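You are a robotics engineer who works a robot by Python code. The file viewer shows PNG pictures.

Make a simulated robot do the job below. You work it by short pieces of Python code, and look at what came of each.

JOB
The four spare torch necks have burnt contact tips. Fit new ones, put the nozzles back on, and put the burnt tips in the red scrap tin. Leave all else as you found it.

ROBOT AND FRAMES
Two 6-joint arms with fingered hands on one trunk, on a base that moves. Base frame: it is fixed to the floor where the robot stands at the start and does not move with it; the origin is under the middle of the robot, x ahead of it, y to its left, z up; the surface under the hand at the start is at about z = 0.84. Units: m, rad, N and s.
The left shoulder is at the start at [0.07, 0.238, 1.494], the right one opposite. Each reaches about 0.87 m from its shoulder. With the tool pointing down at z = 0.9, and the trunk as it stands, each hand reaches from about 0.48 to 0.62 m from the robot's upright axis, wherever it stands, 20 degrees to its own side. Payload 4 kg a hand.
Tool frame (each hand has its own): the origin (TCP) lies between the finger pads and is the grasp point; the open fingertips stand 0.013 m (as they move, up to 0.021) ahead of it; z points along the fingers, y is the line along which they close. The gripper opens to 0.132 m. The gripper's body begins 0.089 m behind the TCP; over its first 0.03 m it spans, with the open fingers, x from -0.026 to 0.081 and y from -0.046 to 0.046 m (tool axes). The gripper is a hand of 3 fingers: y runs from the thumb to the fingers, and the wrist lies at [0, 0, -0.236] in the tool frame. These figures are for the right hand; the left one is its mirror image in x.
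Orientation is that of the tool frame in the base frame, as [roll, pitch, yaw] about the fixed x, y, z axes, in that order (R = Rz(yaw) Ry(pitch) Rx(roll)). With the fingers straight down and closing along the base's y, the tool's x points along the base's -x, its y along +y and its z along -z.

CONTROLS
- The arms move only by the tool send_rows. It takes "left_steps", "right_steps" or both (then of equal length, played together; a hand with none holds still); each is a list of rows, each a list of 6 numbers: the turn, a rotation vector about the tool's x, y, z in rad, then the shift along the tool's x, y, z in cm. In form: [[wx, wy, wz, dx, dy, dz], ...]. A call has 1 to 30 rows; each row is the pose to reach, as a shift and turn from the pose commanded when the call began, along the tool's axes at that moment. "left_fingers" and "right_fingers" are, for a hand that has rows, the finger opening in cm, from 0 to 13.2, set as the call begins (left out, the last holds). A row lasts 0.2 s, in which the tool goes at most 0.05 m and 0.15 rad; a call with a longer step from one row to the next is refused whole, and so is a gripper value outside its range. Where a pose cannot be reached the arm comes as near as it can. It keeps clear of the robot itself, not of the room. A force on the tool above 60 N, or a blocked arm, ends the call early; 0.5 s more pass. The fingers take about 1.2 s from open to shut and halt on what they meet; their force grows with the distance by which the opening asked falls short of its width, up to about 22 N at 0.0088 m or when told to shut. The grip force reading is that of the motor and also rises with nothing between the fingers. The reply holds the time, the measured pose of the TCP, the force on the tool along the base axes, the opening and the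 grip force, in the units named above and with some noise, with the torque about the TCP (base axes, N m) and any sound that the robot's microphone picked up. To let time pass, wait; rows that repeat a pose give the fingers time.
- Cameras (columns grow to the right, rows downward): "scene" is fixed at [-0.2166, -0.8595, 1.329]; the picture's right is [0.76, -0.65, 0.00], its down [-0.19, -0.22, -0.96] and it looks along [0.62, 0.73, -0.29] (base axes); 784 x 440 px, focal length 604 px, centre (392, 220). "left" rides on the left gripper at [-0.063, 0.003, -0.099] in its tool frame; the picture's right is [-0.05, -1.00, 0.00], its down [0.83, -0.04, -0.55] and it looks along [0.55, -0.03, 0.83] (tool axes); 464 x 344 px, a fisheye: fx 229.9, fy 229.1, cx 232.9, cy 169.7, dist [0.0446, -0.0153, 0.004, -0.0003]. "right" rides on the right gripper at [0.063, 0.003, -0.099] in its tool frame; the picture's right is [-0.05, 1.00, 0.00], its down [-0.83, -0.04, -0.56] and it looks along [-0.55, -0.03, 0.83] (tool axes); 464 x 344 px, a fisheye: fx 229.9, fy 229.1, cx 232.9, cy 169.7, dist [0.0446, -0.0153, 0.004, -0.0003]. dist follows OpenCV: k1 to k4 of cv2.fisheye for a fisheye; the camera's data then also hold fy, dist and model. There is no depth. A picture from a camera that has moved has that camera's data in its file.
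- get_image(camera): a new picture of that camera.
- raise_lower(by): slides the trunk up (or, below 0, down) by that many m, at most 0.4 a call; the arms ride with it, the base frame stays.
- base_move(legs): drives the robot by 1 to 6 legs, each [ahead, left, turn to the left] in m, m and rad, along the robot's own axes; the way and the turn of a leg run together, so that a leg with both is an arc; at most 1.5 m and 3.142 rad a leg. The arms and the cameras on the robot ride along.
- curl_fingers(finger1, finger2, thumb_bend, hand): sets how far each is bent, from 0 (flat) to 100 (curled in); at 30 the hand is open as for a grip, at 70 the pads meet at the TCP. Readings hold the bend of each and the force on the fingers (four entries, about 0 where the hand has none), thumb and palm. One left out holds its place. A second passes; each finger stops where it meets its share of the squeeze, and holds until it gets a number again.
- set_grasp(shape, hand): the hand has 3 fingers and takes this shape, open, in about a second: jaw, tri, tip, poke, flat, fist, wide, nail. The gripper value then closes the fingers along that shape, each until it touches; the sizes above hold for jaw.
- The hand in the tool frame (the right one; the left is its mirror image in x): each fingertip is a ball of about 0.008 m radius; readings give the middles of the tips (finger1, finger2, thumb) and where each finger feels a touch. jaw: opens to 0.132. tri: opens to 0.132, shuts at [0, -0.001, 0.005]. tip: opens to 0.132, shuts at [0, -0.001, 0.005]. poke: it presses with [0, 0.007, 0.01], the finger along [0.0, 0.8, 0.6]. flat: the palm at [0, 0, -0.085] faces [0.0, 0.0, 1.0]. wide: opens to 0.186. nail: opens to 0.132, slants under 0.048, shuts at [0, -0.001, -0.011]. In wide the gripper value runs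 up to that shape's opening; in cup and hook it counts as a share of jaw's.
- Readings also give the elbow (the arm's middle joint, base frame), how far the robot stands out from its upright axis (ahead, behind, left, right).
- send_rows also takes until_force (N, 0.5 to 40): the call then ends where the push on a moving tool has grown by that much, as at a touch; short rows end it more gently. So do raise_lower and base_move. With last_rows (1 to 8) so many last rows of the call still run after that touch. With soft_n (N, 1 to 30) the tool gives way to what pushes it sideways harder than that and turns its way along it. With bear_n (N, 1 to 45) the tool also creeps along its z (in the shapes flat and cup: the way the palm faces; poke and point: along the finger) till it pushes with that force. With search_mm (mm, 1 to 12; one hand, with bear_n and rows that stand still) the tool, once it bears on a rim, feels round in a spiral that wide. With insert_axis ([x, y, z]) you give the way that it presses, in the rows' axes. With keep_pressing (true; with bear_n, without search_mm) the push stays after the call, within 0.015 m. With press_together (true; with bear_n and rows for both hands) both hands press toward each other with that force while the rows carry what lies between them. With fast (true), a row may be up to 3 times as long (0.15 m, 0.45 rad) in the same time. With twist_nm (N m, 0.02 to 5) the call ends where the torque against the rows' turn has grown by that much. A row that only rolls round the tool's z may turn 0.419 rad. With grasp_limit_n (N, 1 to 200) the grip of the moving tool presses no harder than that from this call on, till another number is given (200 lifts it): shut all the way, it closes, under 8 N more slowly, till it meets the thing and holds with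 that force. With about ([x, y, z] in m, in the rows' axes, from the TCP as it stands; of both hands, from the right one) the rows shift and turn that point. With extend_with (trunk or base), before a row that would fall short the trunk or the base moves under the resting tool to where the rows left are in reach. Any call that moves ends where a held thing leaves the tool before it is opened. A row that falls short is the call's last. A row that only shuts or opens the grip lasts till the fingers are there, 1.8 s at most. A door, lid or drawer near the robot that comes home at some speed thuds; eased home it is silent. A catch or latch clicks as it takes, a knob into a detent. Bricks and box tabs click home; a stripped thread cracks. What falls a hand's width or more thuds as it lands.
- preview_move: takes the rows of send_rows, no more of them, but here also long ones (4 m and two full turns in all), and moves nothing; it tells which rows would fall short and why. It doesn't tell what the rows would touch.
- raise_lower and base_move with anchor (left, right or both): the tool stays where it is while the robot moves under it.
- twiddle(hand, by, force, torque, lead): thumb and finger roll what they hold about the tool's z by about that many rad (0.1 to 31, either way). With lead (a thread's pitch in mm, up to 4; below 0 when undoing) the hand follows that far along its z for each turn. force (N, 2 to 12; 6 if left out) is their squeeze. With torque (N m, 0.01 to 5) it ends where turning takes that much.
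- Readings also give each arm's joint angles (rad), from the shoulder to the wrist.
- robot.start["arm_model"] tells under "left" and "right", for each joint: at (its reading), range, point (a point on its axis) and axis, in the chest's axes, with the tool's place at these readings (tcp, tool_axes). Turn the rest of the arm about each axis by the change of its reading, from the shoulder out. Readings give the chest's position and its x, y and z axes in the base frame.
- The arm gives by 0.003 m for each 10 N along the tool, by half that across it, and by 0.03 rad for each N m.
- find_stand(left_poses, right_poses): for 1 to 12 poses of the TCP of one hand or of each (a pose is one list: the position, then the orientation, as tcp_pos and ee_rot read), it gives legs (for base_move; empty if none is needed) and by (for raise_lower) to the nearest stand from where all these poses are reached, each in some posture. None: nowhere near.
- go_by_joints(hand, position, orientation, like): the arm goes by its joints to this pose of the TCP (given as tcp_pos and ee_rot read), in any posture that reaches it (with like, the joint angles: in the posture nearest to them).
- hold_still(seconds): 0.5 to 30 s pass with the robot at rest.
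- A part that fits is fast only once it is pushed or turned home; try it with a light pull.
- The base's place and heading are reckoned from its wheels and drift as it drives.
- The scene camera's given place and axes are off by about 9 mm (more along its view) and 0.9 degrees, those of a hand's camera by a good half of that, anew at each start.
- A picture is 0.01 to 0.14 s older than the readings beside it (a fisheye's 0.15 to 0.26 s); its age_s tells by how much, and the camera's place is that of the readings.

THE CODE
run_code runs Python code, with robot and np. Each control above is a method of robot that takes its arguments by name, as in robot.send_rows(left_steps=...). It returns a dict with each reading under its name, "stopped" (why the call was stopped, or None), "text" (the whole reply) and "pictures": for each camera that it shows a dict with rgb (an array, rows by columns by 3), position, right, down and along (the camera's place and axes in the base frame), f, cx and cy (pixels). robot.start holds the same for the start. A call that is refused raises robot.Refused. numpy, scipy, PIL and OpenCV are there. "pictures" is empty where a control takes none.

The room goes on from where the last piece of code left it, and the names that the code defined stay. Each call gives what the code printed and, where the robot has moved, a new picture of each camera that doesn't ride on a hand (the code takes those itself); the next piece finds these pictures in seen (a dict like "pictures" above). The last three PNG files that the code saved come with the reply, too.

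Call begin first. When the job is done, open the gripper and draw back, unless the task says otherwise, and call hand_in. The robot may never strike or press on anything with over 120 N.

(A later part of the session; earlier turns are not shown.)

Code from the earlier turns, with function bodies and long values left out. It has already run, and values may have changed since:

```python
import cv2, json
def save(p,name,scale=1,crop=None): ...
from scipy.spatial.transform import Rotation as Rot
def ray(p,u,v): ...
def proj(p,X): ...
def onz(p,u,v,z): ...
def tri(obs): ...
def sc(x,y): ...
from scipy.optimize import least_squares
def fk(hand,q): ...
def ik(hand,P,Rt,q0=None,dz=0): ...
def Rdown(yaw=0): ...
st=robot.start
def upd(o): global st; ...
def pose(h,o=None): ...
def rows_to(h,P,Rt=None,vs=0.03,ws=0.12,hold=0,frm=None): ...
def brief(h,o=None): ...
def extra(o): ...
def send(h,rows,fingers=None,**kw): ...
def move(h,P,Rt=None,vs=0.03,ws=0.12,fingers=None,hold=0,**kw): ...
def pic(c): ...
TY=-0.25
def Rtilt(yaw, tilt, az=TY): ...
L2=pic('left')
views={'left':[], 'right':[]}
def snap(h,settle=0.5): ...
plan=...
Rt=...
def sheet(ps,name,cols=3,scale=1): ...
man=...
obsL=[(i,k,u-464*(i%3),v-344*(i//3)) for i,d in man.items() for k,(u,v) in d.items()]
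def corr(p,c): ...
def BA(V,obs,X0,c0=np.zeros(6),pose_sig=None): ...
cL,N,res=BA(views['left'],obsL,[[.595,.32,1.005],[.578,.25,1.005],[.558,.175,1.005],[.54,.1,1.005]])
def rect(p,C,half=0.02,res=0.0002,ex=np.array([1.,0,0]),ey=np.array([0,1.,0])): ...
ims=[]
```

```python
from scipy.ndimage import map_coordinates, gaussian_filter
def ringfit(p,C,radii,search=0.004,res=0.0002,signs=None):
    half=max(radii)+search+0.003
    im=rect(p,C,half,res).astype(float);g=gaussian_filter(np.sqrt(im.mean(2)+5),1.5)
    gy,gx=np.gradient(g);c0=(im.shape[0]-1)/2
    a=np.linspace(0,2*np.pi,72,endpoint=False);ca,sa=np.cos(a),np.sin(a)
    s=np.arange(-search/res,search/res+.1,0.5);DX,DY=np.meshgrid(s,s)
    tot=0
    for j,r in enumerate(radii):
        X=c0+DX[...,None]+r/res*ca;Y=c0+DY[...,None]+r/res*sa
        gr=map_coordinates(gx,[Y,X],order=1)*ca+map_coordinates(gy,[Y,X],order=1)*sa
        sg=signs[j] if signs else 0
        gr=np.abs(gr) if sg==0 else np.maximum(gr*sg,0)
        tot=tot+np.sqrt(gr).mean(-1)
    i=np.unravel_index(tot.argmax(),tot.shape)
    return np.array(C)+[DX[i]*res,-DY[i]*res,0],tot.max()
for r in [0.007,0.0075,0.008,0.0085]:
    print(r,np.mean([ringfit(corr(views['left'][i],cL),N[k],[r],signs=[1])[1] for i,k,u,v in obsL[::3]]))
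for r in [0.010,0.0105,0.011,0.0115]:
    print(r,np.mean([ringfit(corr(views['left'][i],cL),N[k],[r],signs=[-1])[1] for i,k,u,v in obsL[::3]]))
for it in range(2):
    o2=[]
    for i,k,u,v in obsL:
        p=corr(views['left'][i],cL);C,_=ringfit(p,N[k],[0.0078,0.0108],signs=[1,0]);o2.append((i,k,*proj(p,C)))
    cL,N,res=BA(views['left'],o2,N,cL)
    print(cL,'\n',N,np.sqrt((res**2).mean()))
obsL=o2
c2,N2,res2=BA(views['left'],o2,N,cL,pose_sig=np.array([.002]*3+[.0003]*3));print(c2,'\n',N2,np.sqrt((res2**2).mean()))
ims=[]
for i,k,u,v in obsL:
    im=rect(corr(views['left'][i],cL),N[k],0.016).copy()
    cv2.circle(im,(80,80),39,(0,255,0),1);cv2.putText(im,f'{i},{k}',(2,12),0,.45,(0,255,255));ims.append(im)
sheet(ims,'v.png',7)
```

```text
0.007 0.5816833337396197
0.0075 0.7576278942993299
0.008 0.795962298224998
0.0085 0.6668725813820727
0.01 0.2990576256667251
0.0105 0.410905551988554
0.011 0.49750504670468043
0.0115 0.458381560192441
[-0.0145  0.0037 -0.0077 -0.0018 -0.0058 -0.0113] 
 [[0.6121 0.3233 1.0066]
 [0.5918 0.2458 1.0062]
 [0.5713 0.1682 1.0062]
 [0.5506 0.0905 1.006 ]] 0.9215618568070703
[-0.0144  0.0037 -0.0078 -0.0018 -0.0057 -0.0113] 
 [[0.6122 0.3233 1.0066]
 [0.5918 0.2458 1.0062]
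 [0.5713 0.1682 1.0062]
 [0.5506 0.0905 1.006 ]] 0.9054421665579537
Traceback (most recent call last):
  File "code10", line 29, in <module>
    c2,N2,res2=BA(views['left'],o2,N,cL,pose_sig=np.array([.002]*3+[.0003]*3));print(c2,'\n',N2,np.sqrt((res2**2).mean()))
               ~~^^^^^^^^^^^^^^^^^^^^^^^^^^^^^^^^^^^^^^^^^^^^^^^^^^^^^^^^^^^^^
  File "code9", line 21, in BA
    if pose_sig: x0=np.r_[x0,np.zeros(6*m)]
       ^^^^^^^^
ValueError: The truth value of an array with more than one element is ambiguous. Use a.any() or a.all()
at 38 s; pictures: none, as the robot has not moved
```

```python
def BA(V,obs,X0,c0=np.zeros(6),pose_sig=None):
    n=len(X0);m=len(V);ps=pose_sig is not None
    def f(x):
        c=x[:6];X=x[6:6+3*n].reshape(n,3);P=[corr(p,c) for p in V]
        r=[]
        if ps:
            e=x[6+3*n:].reshape(m,6);P=[corr(p,e[i]*pose_sig) for i,p in enumerate(P)];r=[e.ravel()*0.3]
        return np.concatenate([proj(P[i],X[k])-(u,v) for i,k,u,v in obs]+[c[:3]/0.03,c[3:]/0.02]+r)
    x0=np.r_[c0,np.array(X0).ravel()]
    if ps: x0=np.r_[x0,np.zeros(6*m)]
    so=least_squares(f,x0,loss='soft_l1',x_scale='jac')
    r=so.fun[:2*len(obs)].reshape(-1,2)
    cov=np.linalg.inv(so.jac.T@so.jac);print('sd/px',np.sqrt(np.diag(cov))[:9])
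    if ps: print(so.x[6+3*n:].reshape(m,6)*pose_sig*1000)
    return so.x[:6],so.x[6:6+3*n].reshape(n,3),r
c2,N2,res2=BA(views['left'],o2,N,cL,pose_sig=np.array([.002]*3+[.0004]*3));print(c2,'\n',N2,np.sqrt((res2**2).mean()))
for o,r_ in zip(o2,res): print(o[:2],np.round(r_,1),end='; ')
print()
for p in views['left']:
    print(p['Rt'].T@(p['position']-p['tcp']),p['Rt'].T@p['along'],p['base'])
ims=[]
for i,k,u,v in obsL:
    im=rect(corr(views['left'][i],cL),N[k],0.016).copy()
    cv2.circle(im,(80,80),39,(0,255,0),1);cv2.putText(im,f'{i},{k}',(2,12),0,.45,(0,255,255));ims.append(im)
sheet(ims,'v.png',7)
```

```text
sd/px [0.0085 0.0075 0.0093 0.0012 0.0023 0.0034 0.0015 0.0016 0.0035]
[[ 2.107  -1.507   0.8472 -0.176  -0.3627 -0.7409]
 [-1.0971 -0.9954 -0.4304 -0.0486  0.1586 -0.3624]
 [-0.8934 -0.0617 -0.7361  0.113   0.1438  0.431 ]
 [ 0.3532 -0.9199 -1.3674 -0.454   0.1358 -0.0185]
 [-2.2087 -1.4357 -0.5687 -0.3792  0.435  -0.1251]
 [ 2.3742  1.3157  0.161   0.3321 -0.707   0.0149]
 [-3.9475  2.2634  1.6275  0.2904  0.8241  0.6302]
 [ 1.6942  0.8661 -1.4339  0.0253 -0.2744  0.1811]
 [ 0.9525 -1.0071 -0.1995 -0.1915 -0.251   0.4424]
 [-0.1636  0.2674  0.4978  0.1402 -0.1095 -0.4645]
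 [-0.1209  1.3065  1.3293  0.3279  0.0265 -0.0583]]
[-0.0123  0.0003 -0.0059 -0.0013 -0.0054 -0.011 ] 
 [[0.6125 0.3229 1.0066]
 [0.592  0.2457 1.0063]
 [0.5713 0.1681 1.0062]
 [0.5507 0.0906 1.0061]] 0.1595264971430508
(0, 3) [-1.3 -1.7]; (0, 2) [-0.6 -1.5]; (0, 1) [-0.1 -1.2]; (0, 0) [ 0.2 -0.8]; (1, 0) [ 0.  -0.2]; (1, 1) [-0.6  0.1]; (1, 2) [-0.8  0.4]; (2, 3) [0.5 0.6]; (2, 2) [0.1 0.8]; (2, 1) [-0.4  0.5]; (2, 0) [-0.6  0.3]; (3, 3) [-0.8  0.1]; (3, 2) [-1.   0.5]; (3, 1) [-0.6  0.1]; (3, 0) [-0.5 -0.4]; (4, 1) [-0.6  1.3]; (4, 0) [-0.5  1.5]; (5, 0) [ 0.7 -1. ]; (5, 1) [ 0.7 -1.2]; (5, 2) [ 0.4 -0.9]; (5, 3) [-0.1 -0.6]; (6, 0) [1.2 1.6]; (6, 1) [1.4 2. ]; (6, 2) [1.  2.5]; (6, 3) [0.5 3. ]; (7, 1) [-0.3 -0.4]; (7, 2) [ 0.1 -0.9]; (7, 3) [-0.  -1.1]; (8, 1) [-0.1 -0.3]; (8, 2) [-1.5 -0.5]; (9, 2) [ 0.7 -0.4]; (9, 1) [0.2 0.2]; (9, 0) [0.1 0.3]; (10, 2) [ 0.8 -0.1]; (10, 1) [ 0.9 -0. ]; (10, 0) [0.7 0.6]; 
[-0.0608  0.0015 -0.0981] [ 0.5567 -0.0304  0.8302] [ 0.0011 -0.0006 -0.001 ]
[-0.0618 -0.0012 -0.0969] [ 0.5541 -0.0267  0.8321] [ 0.0011 -0.0006 -0.001 ]
[-0.0619  0.0015 -0.0983] [ 0.5547 -0.0303  0.8315] [ 0.0011 -0.0006 -0.001 ]
[-0.0612  0.0045 -0.0973] [ 0.5556 -0.0275  0.8311] [ 0.0011 -0.0006 -0.001 ]
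[-0.0608  0.0041 -0.0973] [ 0.5543 -0.0277  0.8319] [ 0.0011 -0.0006 -0.001 ]
[-0.0633  0.006  -0.0998] [ 0.5547 -0.026   0.8316] [ 0.0011 -0.0006 -0.001 ]
[-0.066   0.0056 -0.0978] [ 0.5543 -0.0279  0.8319] [ 0.0011 -0.0006 -0.001 ]
[-0.0655  0.0021 -0.0994] [ 0.5538 -0.0283  0.8321] [ 0.0011 -0.0006 -0.001 ]
[-0.064   0.0055 -0.0996] [ 0.5554 -0.0287  0.8311] [ 0.0011 -0.0006 -0.001 ]
[-0.0599  0.0046 -0.0976] [ 0.5532 -0.0291  0.8325] [ 0.0011 -0.0006 -0.001 ]
[-0.0617  0.0015 -0.0974] [ 0.5531 -0.027   0.8327] [ 0.0011 -0.0006 -0.001 ]
at 38 s; pictures: v.png
```

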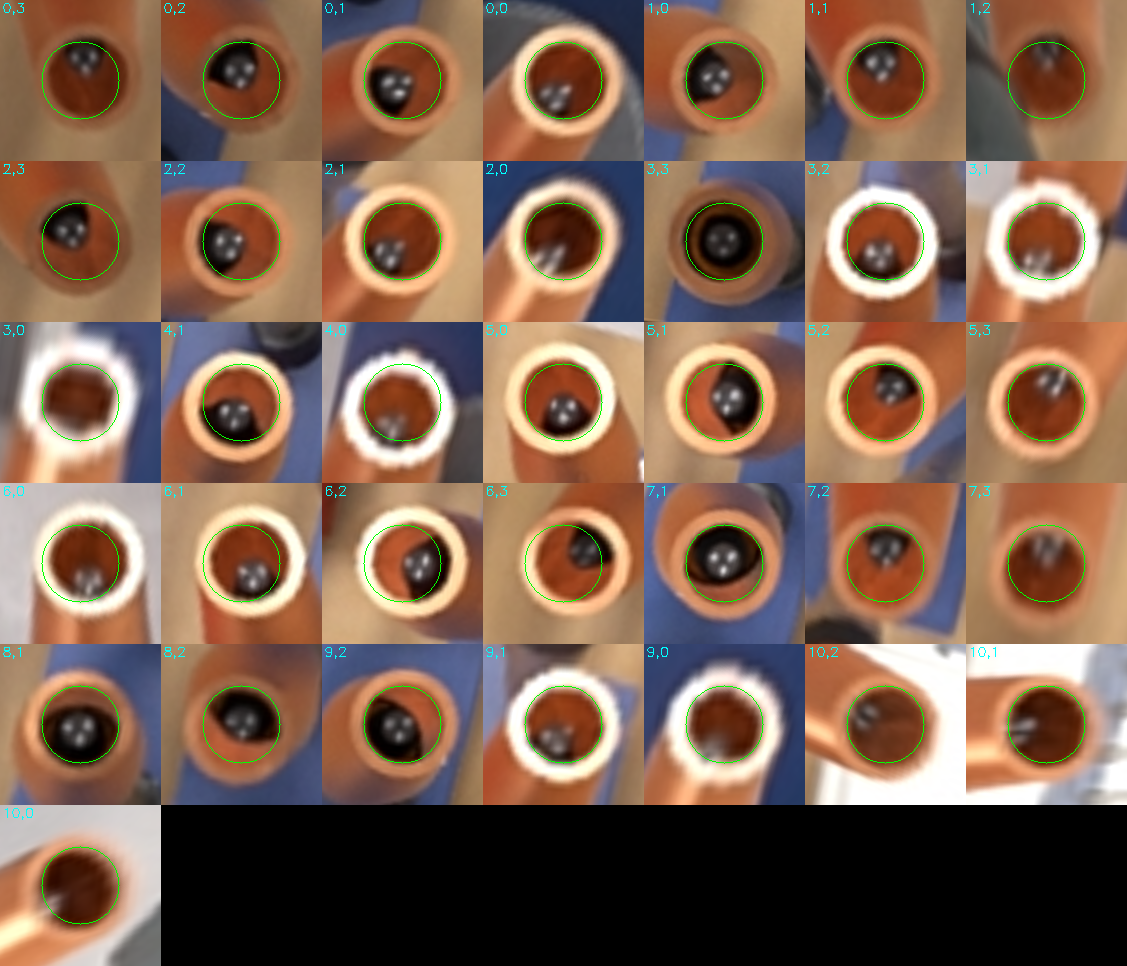

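```python
CAMT={'left':(np.array([-0.063,0.003,-0.099]),np.array([[-0.05,-1.0,0.0],[0.83,-0.04,-0.55],[0.55,-0.03,0.83]]).T),
      'right':(np.array([0.063,0.003,-0.099]),np.array([[-0.05,1.0,0.0],[-0.83,-0.04,-0.56],[-0.55,-0.03,0.83]]).T)}
for h in CAMT:
    U,_,Vt=np.linalg.svd(CAMT[h][1]);CAMT[h]=(CAMT[h][0],U@Vt)
def fromtcp(p,h='left'):
    q=dict(p);q['position']=p['tcp']+p['Rt']@CAMT[h][0];q['right'],q['down'],q['along']=(p['Rt']@CAMT[h][1]).T;return q
for p in views['left']:
    q=fromtcp(p);A=np.array([p['right'],p['down'],p['along']]).T;B=np.array([q['right'],q['down'],q['along']]).T
    print((p['position']-q['position'])*1000,Rot.from_matrix(A@B.T).as_rotvec()*1000)
VT=[fromtcp(p) for p in views['left']]
c3,N3,res3=BA(VT,o2,N,cL);print(c3,'\n',N3,np.sqrt((res3**2).mean()))
for i in range(6):
    o=upd(robot.hold_still(seconds=0.5));p=pic('left');print(o['left_tcp_pos'],o['left_ee_rot'],p['position'],p['along'])
```

```text
[ 2.5189  0.944  -0.9047] [-1.5752 -5.9652  2.7779]
[ 4.071   1.4897 -2.132 ] [-4.12    0.8109  0.7773]
[ 1.4002  1.1853 -0.6481] [ 0.0777 -3.8311  1.017 ]
[ 1.9184  1.3497 -1.6919] [ 3.8863 -4.0331  1.909 ]
[ 1.5899  1.8293 -1.658 ] [ 2.4176 -3.708   2.4014]
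[1.0233 2.8099 0.8114] [5.3171 2.4373 1.7582]
[ 3.536   1.8177 -1.2038] [2.6934 2.5313 1.329 ]
[1.762  1.9891 0.3648] [-2.0872  1.7607  0.2894]
[1.2213 2.2303 1.0057] [1.5377 4.3383 1.7298]
[ 2.5579  2.5791 -1.1092] [ 1.0969 -1.4943  2.8059]
[ 2.1484  1.0062 -0.8374] [-3.638  -0.9075 -0.2063]
sd/px [0.0056 0.0045 0.0032 0.0008 0.0012 0.0011 0.0006 0.0007 0.0012]
[-0.0132  0.0035 -0.0088 -0.0021 -0.0041 -0.0113] 
 [[0.6099 0.3208 1.0087]
 [0.5896 0.2437 1.0088]
 [0.5692 0.1667 1.0086]
 [0.5489 0.0895 1.0086]] 0.5140107441972621
[0.5496, 0.2098, 1.0508] [-3.141, -0.453, -0.248] [0.454  0.2322 1.1113] [ 0.8428 -0.184  -0.5059]
[0.5496, 0.2098, 1.0508] [-3.141, -0.453, -0.248] [0.4539 0.2323 1.1113] [ 0.8428 -0.184  -0.5059]
[0.5496, 0.2099, 1.0508] [-3.141, -0.453, -0.248] [0.4539 0.2323 1.1113] [ 0.8428 -0.184  -0.5059]
[0.5496, 0.2099, 1.0508] [-3.141, -0.453, -0.248] [0.4539 0.2323 1.1113] [ 0.8428 -0.184  -0.5059]
[0.5496, 0.2099, 1.0508] [-3.141, -0.453, -0.248] [0.4539 0.2323 1.1113] [ 0.8428 -0.1839 -0.5059]
[0.5496, 0.2099, 1.0508] [-3.141, -0.453, -0.248] [0.4539 0.2323 1.1113] [ 0.8428 -0.1839 -0.5059]
at 42 s; pictures: scene
```

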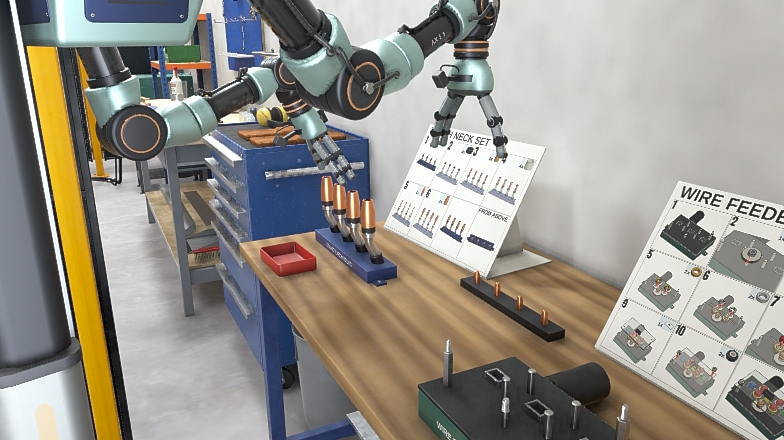

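```python
CAL={'left':c3,'right':np.zeros(6)};N=N3.copy()
def cam(p,h='left'): return corr(fromtcp(p,h),CAL[h])
def look(h,settle=0.5): return cam(snap(h,settle),h)
U=(N[0]-N[3]);U[2]=0;U/=np.linalg.norm(U);Wd=np.array([U[1],-U[0],0]);TY=np.arctan2(Wd[1],Wd[0]);print(U,Wd,TY)
def side(p,C,zlo,zhi,half=0.025,res=0.0002,grid=True):
    d=np.array(C)-p['position'];d[2]=0;d/=np.linalg.norm(d);ex=np.array([d[1],-d[0],0])
    gx=np.arange(-half,half+1e-9,res);gz=np.arange(zhi,zlo-1e-9,-res);A,Z=np.meshgrid(gx,gz)
    X=np.array([C[0],C[1],0])+A[...,None]*ex+Z[...,None]*np.array([0,0,1.])
    uv=proj(p,X).astype(np.float32);im=cv2.remap(p['rgb'],uv[...,0],uv[...,1],cv2.INTER_CUBIC)
    if grid:
        for z in np.arange(np.ceil(zlo*100),zhi*100+.01)/100:
            y=int(round((zhi-z)/res));cv2.line(im,(0,y),(12,y),(0,255,0),1);cv2.putText(im,'%.2f'%z,(14,y+4),0,.35,(0,255,0))
            for x in np.arange(-2,3)*0.01:
                if abs(x)<half: cv2.circle(im,(int(round((x+half)/res)),y),1,(0,255,255),-1)
    return im
move('left',[0.50,0.21,1.02],Rtilt(-np.pi+TY,0.8),ws=0.1);brief('left')
P1=look('left');save(np.ascontiguousarray(P1['rgb'][::-1,::-1]),'l.png',2.5)
sheet([side(P1,N[k],0.86,1.02) for k in range(4)],'v.png',4)
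```

```text
[0.2551 0.9669 0.    ] [ 0.9669 -0.2551  0.    ] -0.2579275687921817
  >> left joints allow a turn about the tool's z of: [1.047, -4.887]
left t 42.9 pos [0.4986 0.2095 1.0205] rot [-3.126, -0.8, -0.274] F [-0.9, 0.3, -0.5] T [0.01, -0.02, 0.01] w 0.1319 gf 0.1 q [-0.262, 0.063, 0.0, 1.953, 0.267, -0.913, -1.873]
at 43 s; pictures: scene, l.png, v.png
```

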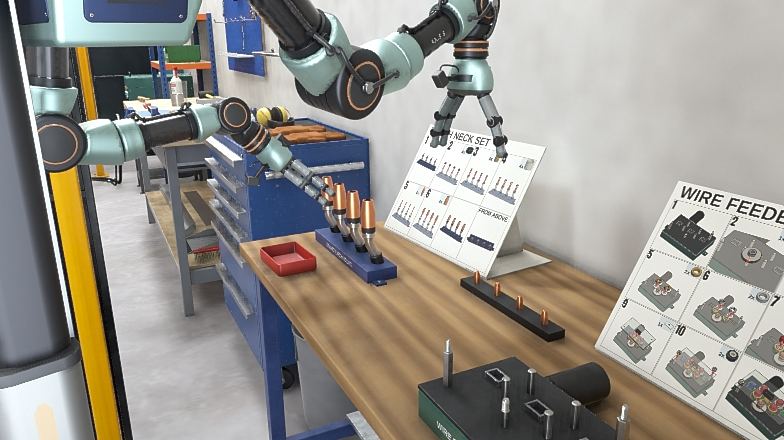

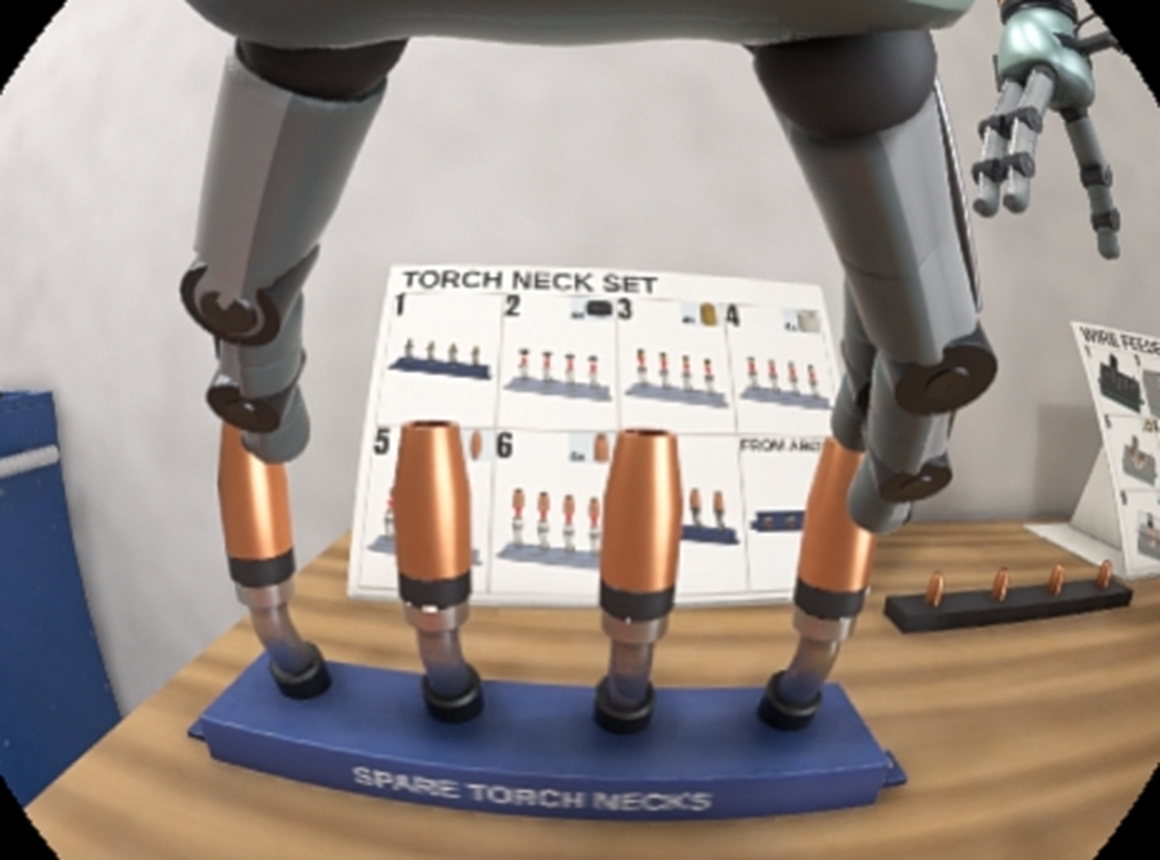

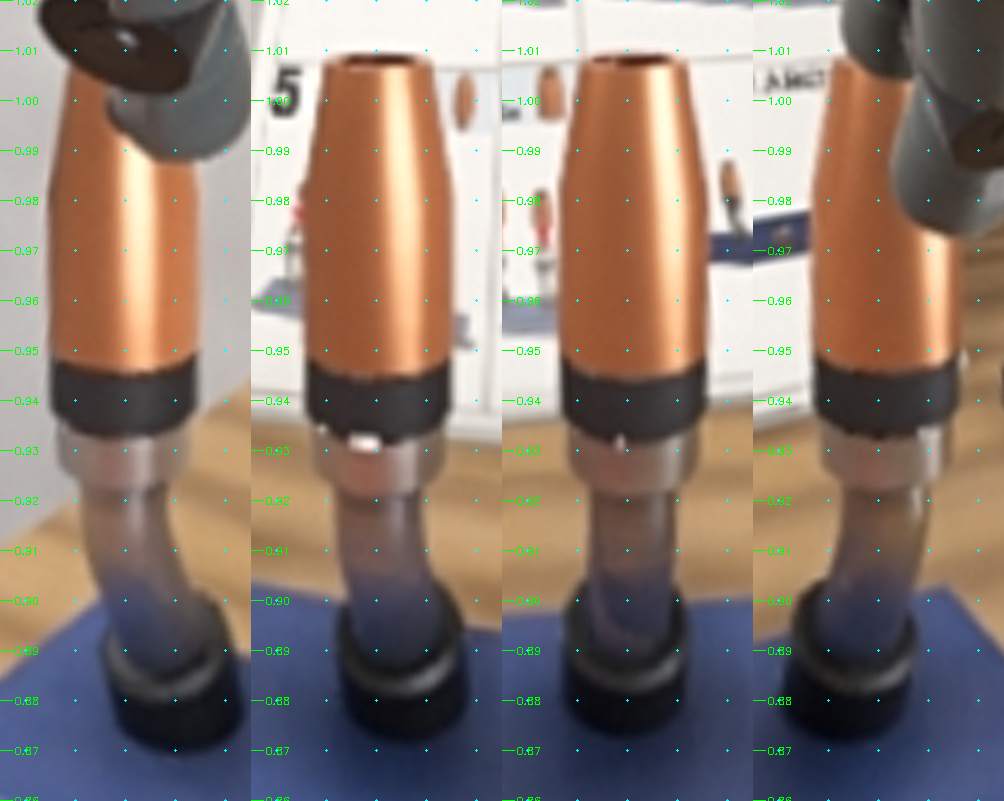

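```python
YW=-np.pi/2+TY
move('left',[0.53,0.22,1.07],Rtilt(-np.pi+TY,0.4),ws=0.1)
move('left',[*N[1][:2],1.06],Rdown(YW),ws=0.12);brief('left')
ims=[]
for shp in ['tip','tri']:
    o=upd(robot.set_grasp(shape=shp,hand='left'));extra(o);print(shp,o['left_fingertips'])
    for w in [5,3,1]:
        o=send('left',[[0]*6]*5,fingers=w);print(w,o['left_gripper_width'],o['left_fingertips'],o['left_bend']);ims.append(pic('left'))
sheet(ims,'v.png')
```

```text
>> left joints allow a turn about the tool's z of: [1.222, -4.712]
  >> left joints allow a turn about the tool's z of: [2.618, -3.142]
left t 48.0 pos [0.5893 0.2452 1.0601] rot [-3.137, 0.002, 1.32] F [-0.5, 0.4, -0.5] T [-0.03, -0.02, -0.03] w 0.1319 gf 0.0 q [0.59, 0.016, 0.0, 1.243, 0.012, -1.834, -0.257]
tip [[-0.0122, 0.0745, 0.0055], [0.0116, 0.0735, 0.0049], [0.0003, -0.0756, 0.0041]]
  >> left joints allow a turn about the tool's z of: [2.618, -3.142]
5 0.0498 [[-0.0127, 0.0327, 0.0049], [0.0119, 0.0335, 0.0047], [-0.0002, -0.0344, 0.0039]] [55.0, 55.0, 55.0]
  >> left joints allow a turn about the tool's z of: [2.618, -3.142]
3 0.0301 [[-0.0121, 0.0224, 0.0061], [0.0122, 0.0237, 0.0058], [0.0003, -0.0236, 0.0041]] [61.0, 61.0, 61.0]
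  >> left joints allow a turn about the tool's z of: [2.618, -3.142]
1 0.0108 [[-0.0118, 0.0124, 0.0047], [0.0124, 0.0129, 0.0051], [0.0001, -0.0143, 0.0047]] [67.0, 67.0, 66.0]
tri [[-0.0116, 0.0711, 0.0054], [0.0116, 0.0706, 0.0055], [0.0005, -0.0723, 0.005]]
  >> left joints allow a turn about the tool's z of: [2.618, -3.142]
5 0.05 [[-0.0119, 0.0334, 0.0056], [0.0122, 0.0329, 0.0046], [-0.0007, -0.0341, 0.0039]] [55.0, 55.0, 55.0]
  >> left joints allow a turn about the tool's z of: [2.618, -3.142]
3 0.0285 [[-0.0118, 0.0233, 0.0061], [0.0122, 0.0221, 0.0058], [0.0002, -0.0237, 0.0042]] [61.0, 61.0, 61.0]
  >> left joints allow a turn about the tool's z of: [2.618, -3.142]
1 0.01 [[-0.012, 0.0129, 0.0059], [0.0122, 0.0132, 0.0063], [0.0, -0.0133, 0.0037]] [67.0, 67.0, 66.0]
at 63 s; pictures: scene, v.png
```

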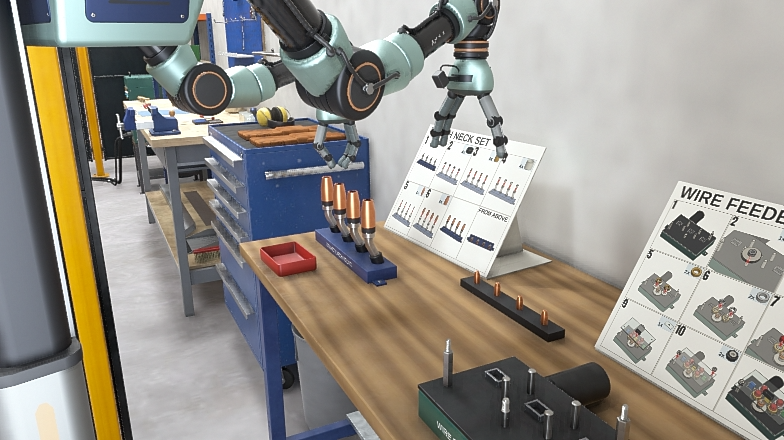

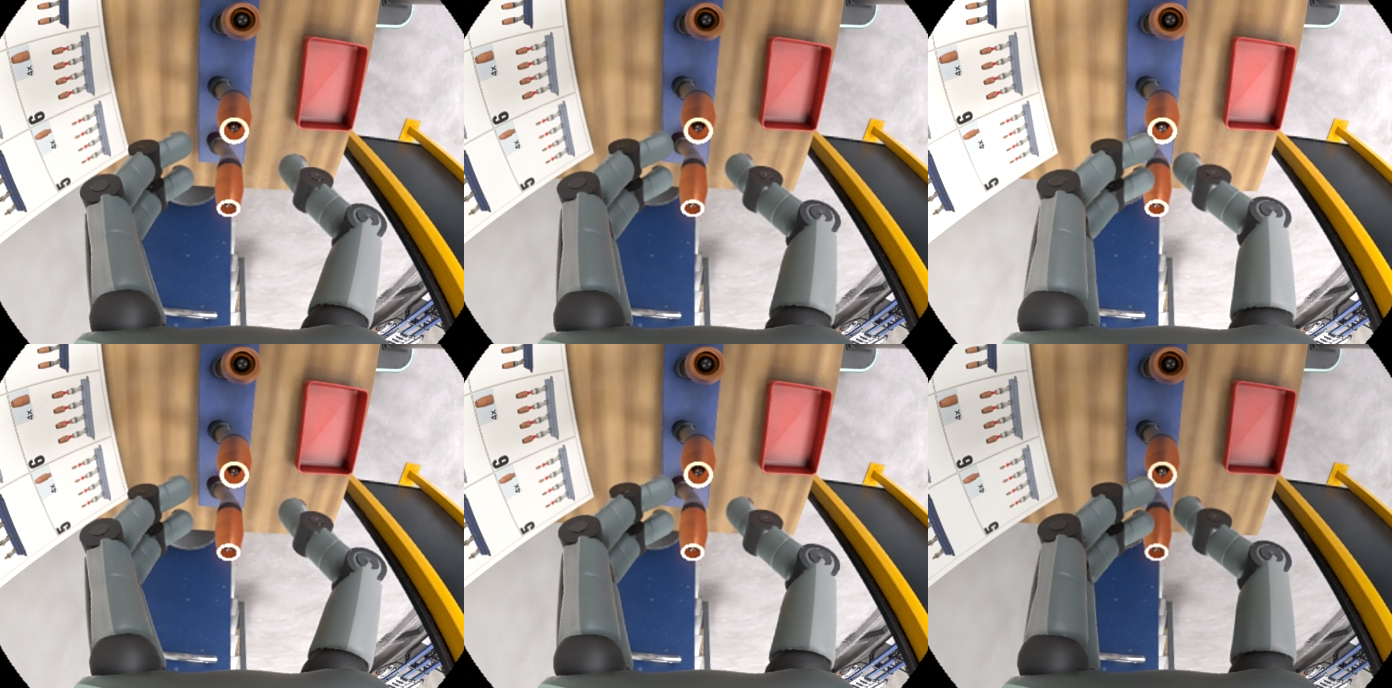

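```python
def extra(o):
    for ln in o['text'].split('\n'):
        if not ln.startswith(('left_','right_','time','trunk travel','robot x','stands out','chest ')) and 'joints allow a turn' not in ln: print('  >>',ln)
def fine(h,P,Rt,n=3,tol=0.0004,**kw):
    for i in range(n+1):
        p,Rm=pose(h);e=np.linalg.norm(p-P);a=np.linalg.norm(Rot.from_matrix(Rm.T@Rt).as_rotvec())
        if (e<tol and a<0.006) or i==n: break
        o=move(h,P,Rt,hold=1,**kw)
        if o['stopped']: break
    return e,a
def tips(h,o=None):
    o=o or st;print('  tips',o[h+'_fingertips'],'ff',o[h+'_finger forces'],{k:v for k,v in o.items() if k.startswith(h) and 'touch' in k})
RW=Rdown(YW)
send('left',[[0]*6]*4,fingers=5.5)
G=np.array([*N[1][:2],0.972])-0.0015*RW[:,1]
print(fine('left',G+[0,0,0.055],RW))
move('left',G,RW,vs=0.01,until_force=4);print(fine('left',G,RW));brief('left')
a=look('left')
o=send('left',[[0]*6]*6,fingers=0);brief('left');tips('left');print(o['text'])
b=look('left');sheet([a,b],'v.png',2,1.5)
```

```text
(np.float64(0.0017795490704648137), np.float64(0.009548431680639865))
(np.float64(0.000985906737076357), np.float64(0.004694752207493681))
left t 71.0 pos [0.5885 0.2435 0.9713] rot [3.14, -0.004, 1.311] F [-0.9, -0.7, -0.6] T [0.02, 0.0, 0.01] w 0.0543 gf 0.1 q [0.572, 0.012, 0.0, 0.993, 0.007, -1.56, -0.264]
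left t 74.9 pos [0.5887 0.2436 0.9709] rot [3.14, -0.002, 1.311] F [0.1, -0.8, 0.2] T [0.0, -0.03, -0.02] w 0.0225 gf 21.1 q [0.572, 0.012, 0.0, 0.993, 0.007, -1.56, -0.265]
  tips [[-0.0115, 0.0183, 0.0052], [0.0123, 0.0171, 0.0044], [0.0002, -0.0195, 0.0036]] ff [11.7, 9.7, 0.1, 0.1, 19.3, 0.0] {'left_touch': [[-0.0079, 0.014, 0.0047], [0.0083, 0.0132, 0.0043], [-0.0014, -0.0143, 0.0043]]}
time: 74.9
left_tcp_pos: [0.5887, 0.2436, 0.9709]
left_ee_rot: [3.14, -0.002, 1.311]
left_ft_force: [0.1, -0.8, 0.2]
left_mean force: [0.31, -0.15, 0.12]
left_ft_torque: [0.0, -0.03, -0.02]
left_gripper_width: 0.0225
left_grip_force: 21.1
left_shape: tri
left_bend: [64.0, 65.0, 62.0]
left_finger forces: [11.7, 9.7, 0.1, 0.1, 19.3, 0.0]
left_fingertips: [[-0.0115, 0.0183, 0.0052], [0.0123, 0.0171, 0.0044], [0.0002, -0.0195, 0.0036]]
left_touch: [[-0.0079, 0.014, 0.0047], [0.0083, 0.0132, 0.0043], [-0.0014, -0.0143, 0.0043]]
left_joint angles: [0.572, 0.012, 0.0, 0.993, 0.007, -1.56, -0.265]
left_elbow: [0.2682, 0.2408, 1.2412]
right_tcp_pos: [0.5987, -0.1384, 1.144]
right_ee_rot: [-3.142, -0.002, 3.14]
right_ft_force: [-0.1, 0.1, -0.2]
right_mean force: [-0.04, 0.12, -0.05]
right_ft_torque: [0.02, -0.03, -0.01]
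right_gripper_width: 0.132
right_grip_force: 0.0
right_shape: jaw
right_bend: [30.0, 30.0, 30.0]
right_finger forces: [0.1, 0.0, 0.1, 0.1, 0.1, 0.0]
right_fingertips: [[0.0115, 0.0738, 0.0049], [-0.0126, 0.0742, 0.0059], [0.0008, -0.075, 0.0042]]
right_joint angles: [0.71, -0.229, 0.0, 1.29, -0.192, -2.005, -1.501]
right_elbow: [0.2946, -0.1673, 1.2767]
left joints allow a turn about the tool's z of: [2.618, -3.142]
trunk travel left (down, up): [-0.94, 0.0]
robot x, y, heading: [0.0011, -0.0006, -0.001]
stands out: [0.65, 0.235, 0.295, 0.303]
chest position: [0.006, 0.0007, 1.4934]
chest axes: [[1.0, 0.0, -0.0036], [0.0, 1.0, -0.0005], [0.0036, 0.0005, 1.0]]
at 75 s; pictures: scene, v.png
```

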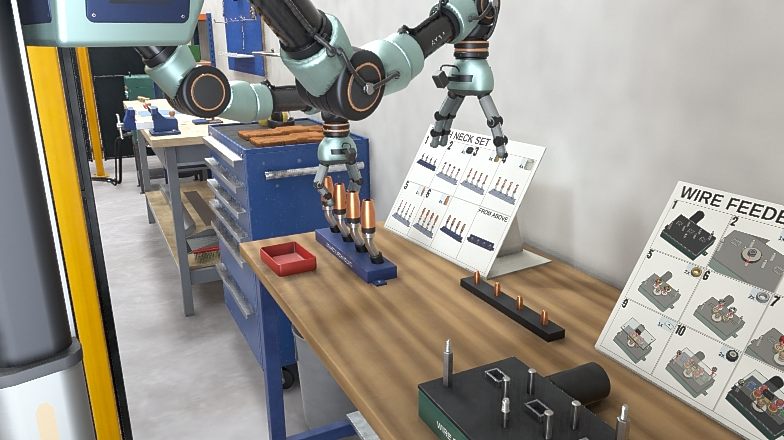

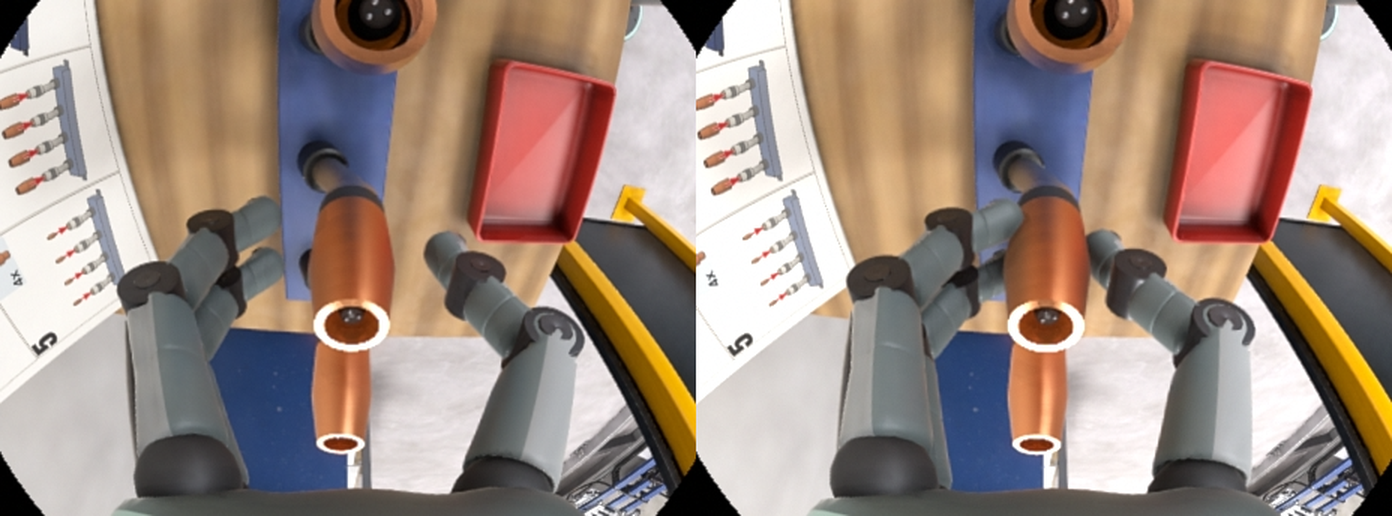

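```python
o=send('left',[[0,0,0,0,0,-0.1*(i+1)] for i in range(8)],until_force=8);brief('left');tips('left')
o=upd(robot.hold_still(seconds=0.6));print(o['left_mean force']);brief('left')
b=look('left');save(b,'v.png',2)
```

```text
STOPPED: stopped in row 8 (left hand): the force on the tool changed by as much as was asked; the commanded pose now lies on the row's line, as far along as the tool got
  >> stopped in row 8 (left hand): the force on the tool changed by as much as was asked; the commanded pose now lies on the row's line, as far along as the tool got
left t 77.5 pos [0.5877 0.2452 0.9731] rot [3.14, -0.004, 1.311] F [-0.4, -0.7, -3.9] T [-0.02, -0.02, -0.01] w 0.0224 gf 21.7 q [0.569, 0.012, 0.0, 1.009, 0.007, -1.569, -0.265]
  tips [[-0.0118, 0.019, 0.0065], [0.0123, 0.0171, 0.0044], [0.0002, -0.0195, 0.0036]] ff [11.7, 10.3, 0.0, 0.1, 19.3, 0.0] {'left_touch': [[-0.0074, 0.0157, 0.0047], [0.0078, 0.0123, 0.0051], [-0.0001, -0.0143, 0.0038]]}
[-0.27, 0.29, -2.45]
left t 78.1 pos [0.5878 0.2453 0.973 ] rot [3.14, -0.002, 1.311] F [-0.3, -0.3, -2.9] T [0.0, 0.02, -0.03] w 0.0224 gf 22.0 q [0.571, 0.012, 0.0, 1.004, 0.009, -1.569, -0.265]
at 79 s; pictures: scene, v.png
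```

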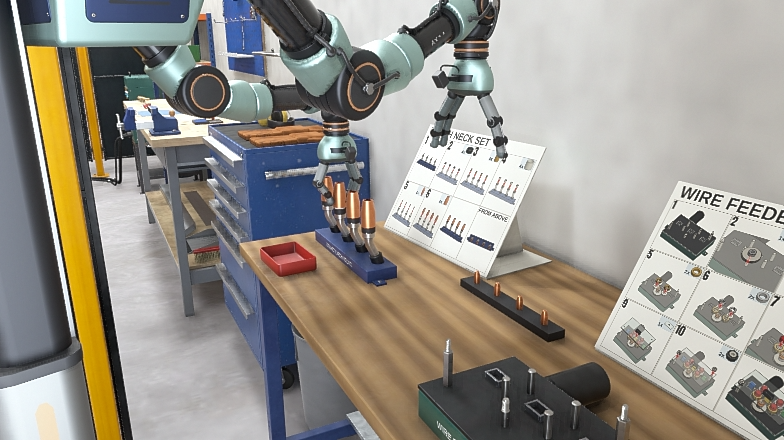

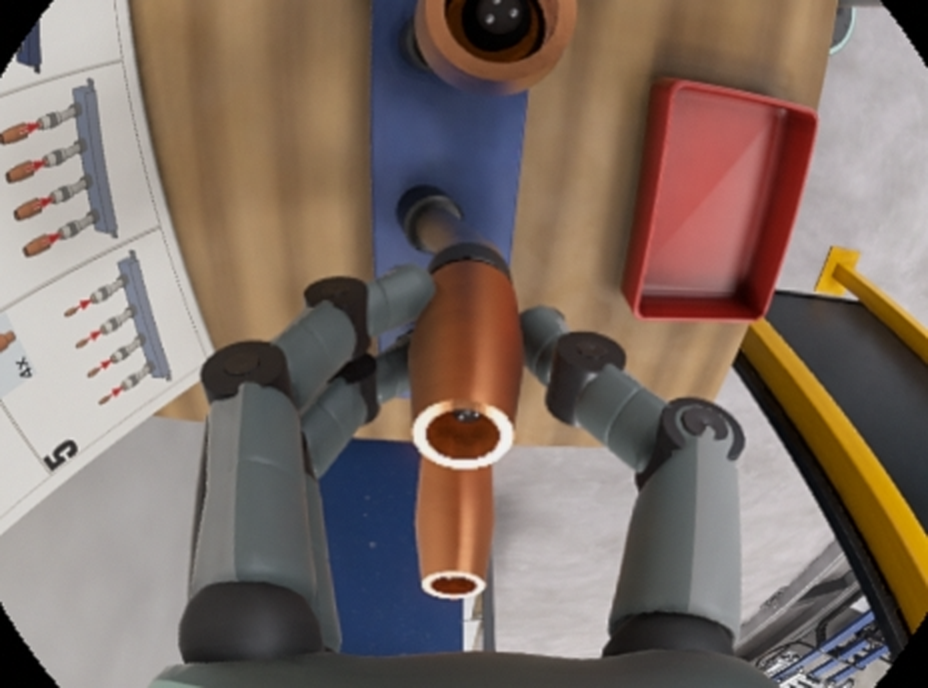

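```python
for i in range(3):
    o=send('left',[[0,0,0,0,0,-0.1*(i+1)] for i in range(6)],until_force=14);brief('left')
    if o['stopped']: break
tips('left')
b=look('left');save(b,'v.png',2);save(pic('scene'),'s.png',5,(290,140,410,290))
```

```text
>> heard: pop
left t 81.0 pos [0.5894 0.2453 0.9785] rot [3.138, -0.004, 1.311] F [-0.1, 0.1, -0.1] T [0.02, -0.03, 0.0] w 0.0216 gf 15.4 q [0.569, 0.012, 0.0, 1.026, 0.007, -1.588, -0.265]
left t 83.3 pos [0.5889 0.2455 0.9855] rot [3.14, -0.004, 1.311] F [-0.8, 0.1, -0.3] T [0.02, 0.01, -0.03] w 0.0216 gf 15.6 q [0.571, 0.012, 0.0, 1.042, 0.007, -1.606, -0.264]
left t 84.9 pos [0.5892 0.2449 0.9926] rot [3.14, -0.002, 1.311] F [0.0, 0.5, -1.5] T [0.03, -0.04, 0.01] w 0.022 gf 22.4 q [0.567, 0.012, 0.0, 1.07, 0.009, -1.632, -0.264]
  tips [[-0.0121, 0.0186, 0.0055], [0.0123, 0.0171, 0.0044], [-0.0005, -0.0202, 0.0025]] ff [13.8, 11.9, 0.0, 0.1, 20.8, 0.1] {'left_touch': [[-0.0078, 0.0137, 0.0047], [0.0083, 0.0128, 0.0048], [-0.0008, -0.0143, 0.0032]]}
at 85 s; pictures: scene, v.png, s.png
```

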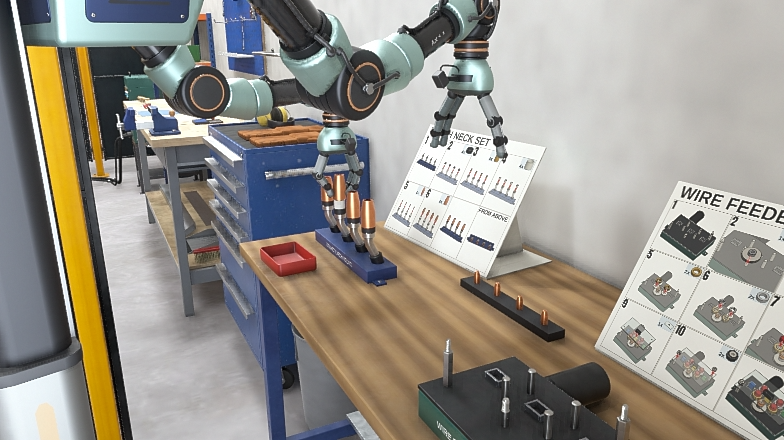

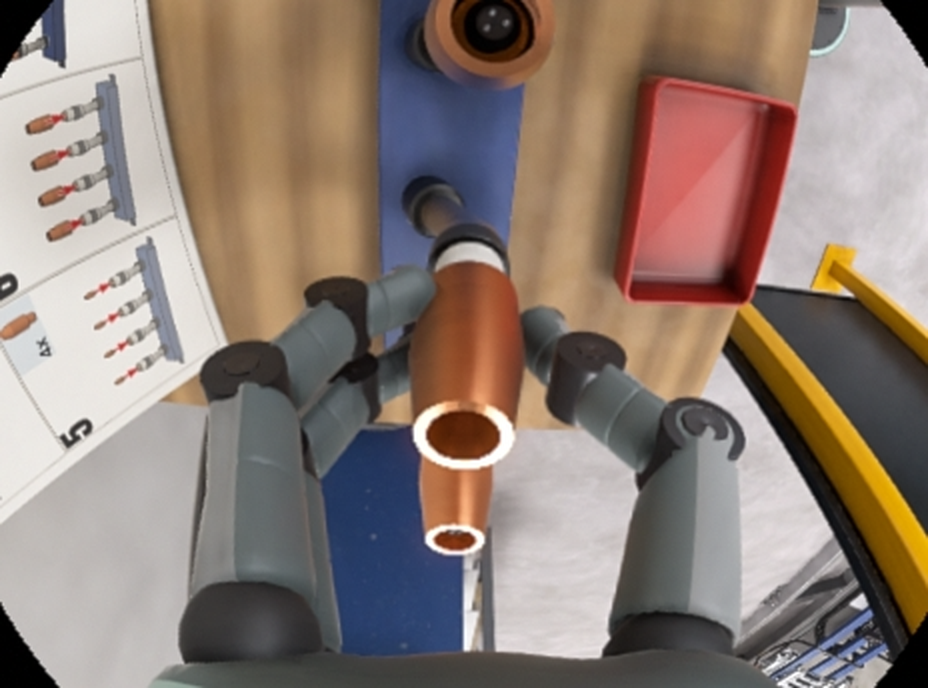

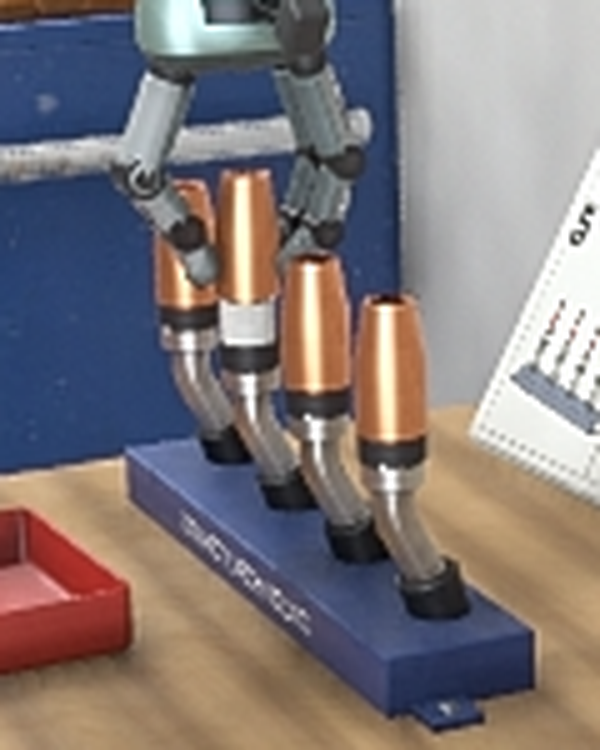

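```python
NOZ_GRIP_Z=0.9709
for i in range(3):
    o=send('left',[[0,0,0,0,0,-0.3*(i+1)] for i in range(7)],until_force=8);brief('left')
    if o['stopped']: break
tips('left')
b=look('left');save(b,'v.png',2);save(pic('scene'),'s.png',5,(290,140,410,290))
def ab(X): return np.array([np.dot(X[:2],Wd[:2]),np.dot(X[:2],U[:2])])
def xy(a,b,z): return a*Wd+b*U+np.array([0,0,z])
print([ab(n) for n in N])
V=[cam(p) for p in views['left']]
# tin corners
for nm,o_ in [('far-left',[(5,1130-928,470-344),(8,1098-928,890-688),(4,760-464,461-344)]),('far-right',[(5,1216-928,471-344),(8,1181-928,893-688),(4,764-464,362-344)]),('near-right',[(5,1214-928,526-344),(8,1179-928,946-688),(4,831-464,368-344)]),('near-left',[(5,1131-928,526-344),(8,1099-928,944-688),(4,815-464,463-344)])]:
    X,e=tri([(V[i],u,v) for i,u,v in o_]);print(nm,X,ab(X),np.round(e,4))
```

```text
left t 87.2 pos [0.5898 0.2444 1.0145] rot [3.14, -0.004, 1.311] F [0.5, 0.4, -1.2] T [0.02, 0.02, 0.0] w 0.022 gf 22.1 q [0.569, 0.014, 0.0, 1.133, 0.009, -1.696, -0.264]
left t 89.0 pos [0.5877 0.2449 1.0333] rot [3.14, -0.004, 1.311] F [-0.5, 0.2, -1.5] T [-0.03, 0.02, -0.04] w 0.022 gf 21.9 q [0.572, 0.012, 0.0, 1.194, 0.009, -1.759, -0.264]
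left t 90.9 pos [0.5872 0.2451 1.0549] rot [3.14, -0.004, 1.311] F [0.8, 0.0, -0.7] T [-0.02, 0.0, 0.02] w 0.022 gf 21.7 q [0.579, 0.014, 0.0, 1.248, 0.009, -1.822, -0.264]
  tips [[-0.0121, 0.0186, 0.0055], [0.0123, 0.0171, 0.0044], [-0.0005, -0.0202, 0.0025]] ff [13.9, 11.8, 0.1, 0.0, 20.7, 0.0] {'left_touch': [[-0.0077, 0.0135, 0.0057], [0.008, 0.0138, 0.0049], [-0.0013, -0.0142, 0.0032]]}
[array([0.5079, 0.4658]), array([0.5079, 0.386 ]), array([0.5079, 0.3064]), array([0.5079, 0.2266])]
far-left [0.5133 0.313  0.8728] [0.4164 0.4336] [0.0056 0.0028 0.0079]
far-right [0.4804 0.1922 0.8441] [0.4155 0.3084] [0.0018 0.003  0.0019]
near-right [0.4038 0.207  0.8758] [0.3377 0.3032] [0.0013 0.0041 0.0029]
near-left [0.4275 0.3329 0.8734] [0.3285 0.4309] [0.0002 0.0004 0.0006]
at 91 s; pictures: scene, v.png, s.png
```

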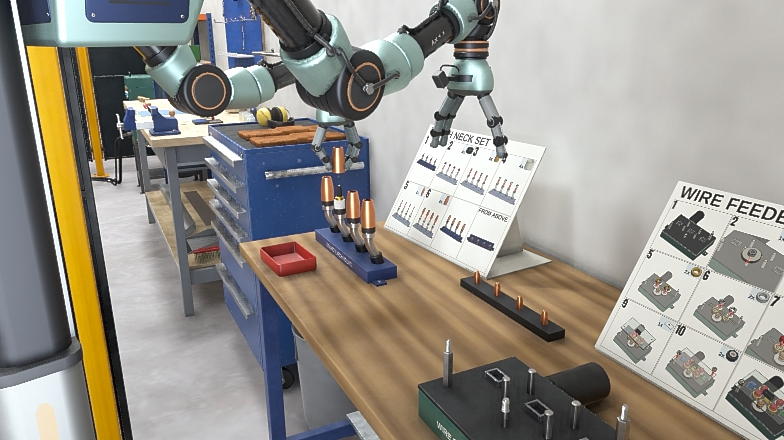

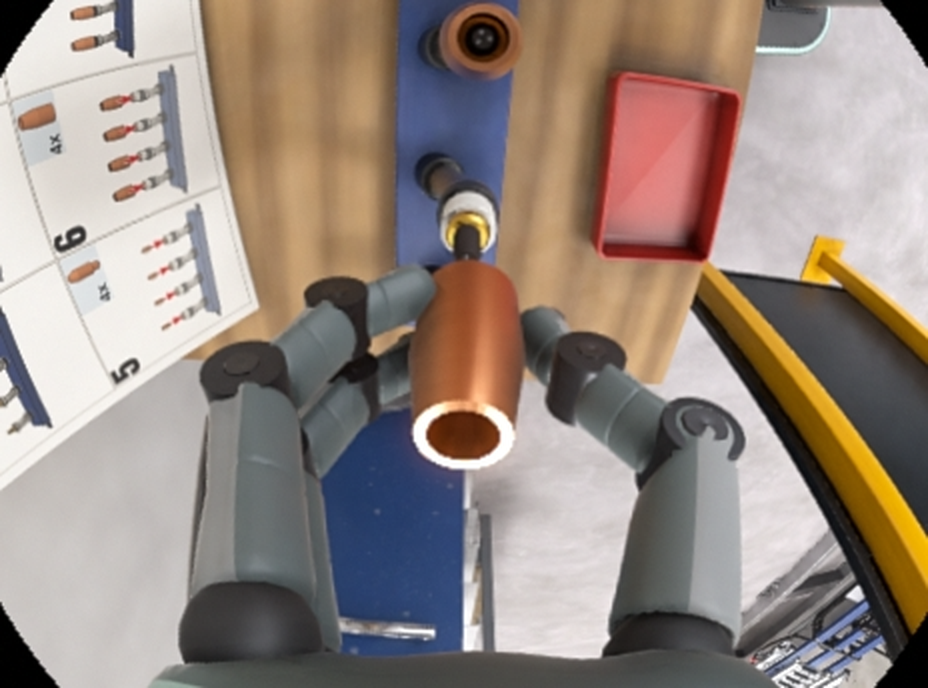

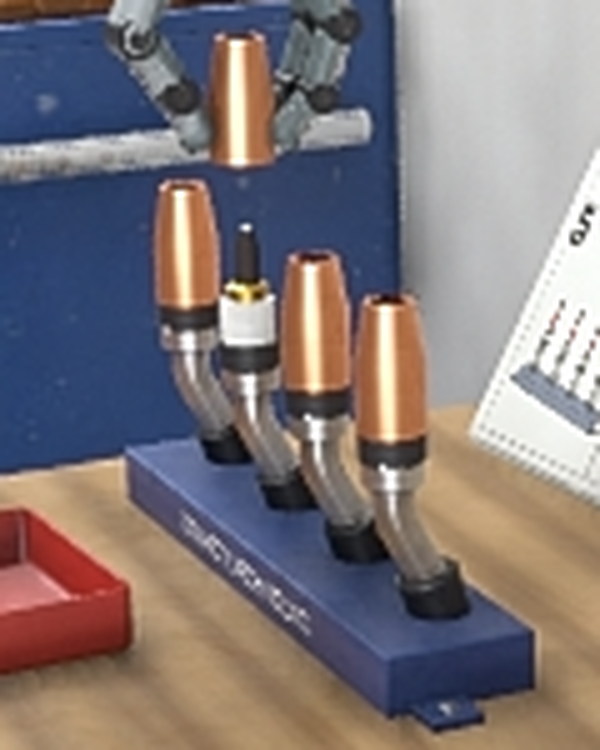

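```python
def path_rows(h,pts,vs=0.03,ws=0.12):
    p0,R0_=pose(h);rows=[];p,Rm=p0,R0_
    for P,Rt in pts:
        w=Rot.from_matrix(Rm.T@Rt).as_rotvec()
        n=max(1,int(np.ceil(max(np.linalg.norm(P-p)/vs,np.linalg.norm(w)/ws))))
        for i in range(1,n+1):
            Pi=p+(P-p)*i/n;Ri=Rm@Rot.from_rotvec(w*i/n).as_matrix()
            rows.append(list(map(float,np.r_[Rot.from_matrix(R0_.T@Ri).as_rotvec(),100*R0_.T@(Pi-p0)])))
        p,Rm=P,Rt
    return rows
def prev(h,pts):
    t=robot.preview_move(**{h+'_steps':path_rows(h,pts,0.04)})['text'];print(t.split('\n')[0])
for a_,b_ in [(0.41,0.19),(0.40,0.23),(0.42,0.17)]:
    prev('left',[(xy(.46,.36,1.05),RW),(xy(.42,.32,1.0),RW),(xy(a_,b_+0.03,.92),RW),(xy(a_,b_,.90),RW),(xy(a_,b_,.855),RW)])
tipsP=[[0.662,-0.1047,0.87],[0.6112,-0.3041,0.87]]
def P6(P,Rm): return [float(x) for x in np.r_[P,Rot.from_matrix(Rm).as_euler('xyz')]]
poses=[P6(N[0]+[0,0,0.045],RW),P6(N[3]+[0,0,0.045],RW),P6(N[0]-[0,0,0.04],RW),P6(tipsP[0],RW),P6(tipsP[1],RW),P6(xy(.375,.37,.88),RW)]
print(robot.find_stand(left_poses=poses)['text'])
```

```text
left hand would fall short: row 6, 7, 8, 9, 10, 11 (row 6: the arm would meet the robot's body; short by 0.035 m and 0.0 rad; no clear posture reaches the last pose from here; it does with the base 0.0 m ahead and -0.1 to the left; it does with the tool turned by [-0.454, -0.262, 0.0] rad about the base axes; with extend_with the robot looks for a place from which the rows are in reach)
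left hand would fall short: row 6, 7, 8, 9, 10 (row 6: the arm would meet the robot's body; short by 0.024 m and 0.0 rad; no clear posture reaches the last pose from here; it does with the base 0.0 m ahead and -0.1 to the left; it does with the tool turned by [-0.227, -0.14, 0.0] rad about the base axes; with extend_with the robot looks for a place from which the rows are in reach)
left hand would fall short: row 5, 6, 7, 8, 9, 10, 11 (row 5: the arm would meet the robot's body; short by 0.009 m and 0.0 rad; no clear posture reaches the last pose from here; it does with the base 0.0 m ahead and -0.2 to the left; with extend_with the robot looks for a place from which the rows are in reach)
legs: None
by: None
at 91 s; pictures: scene
```

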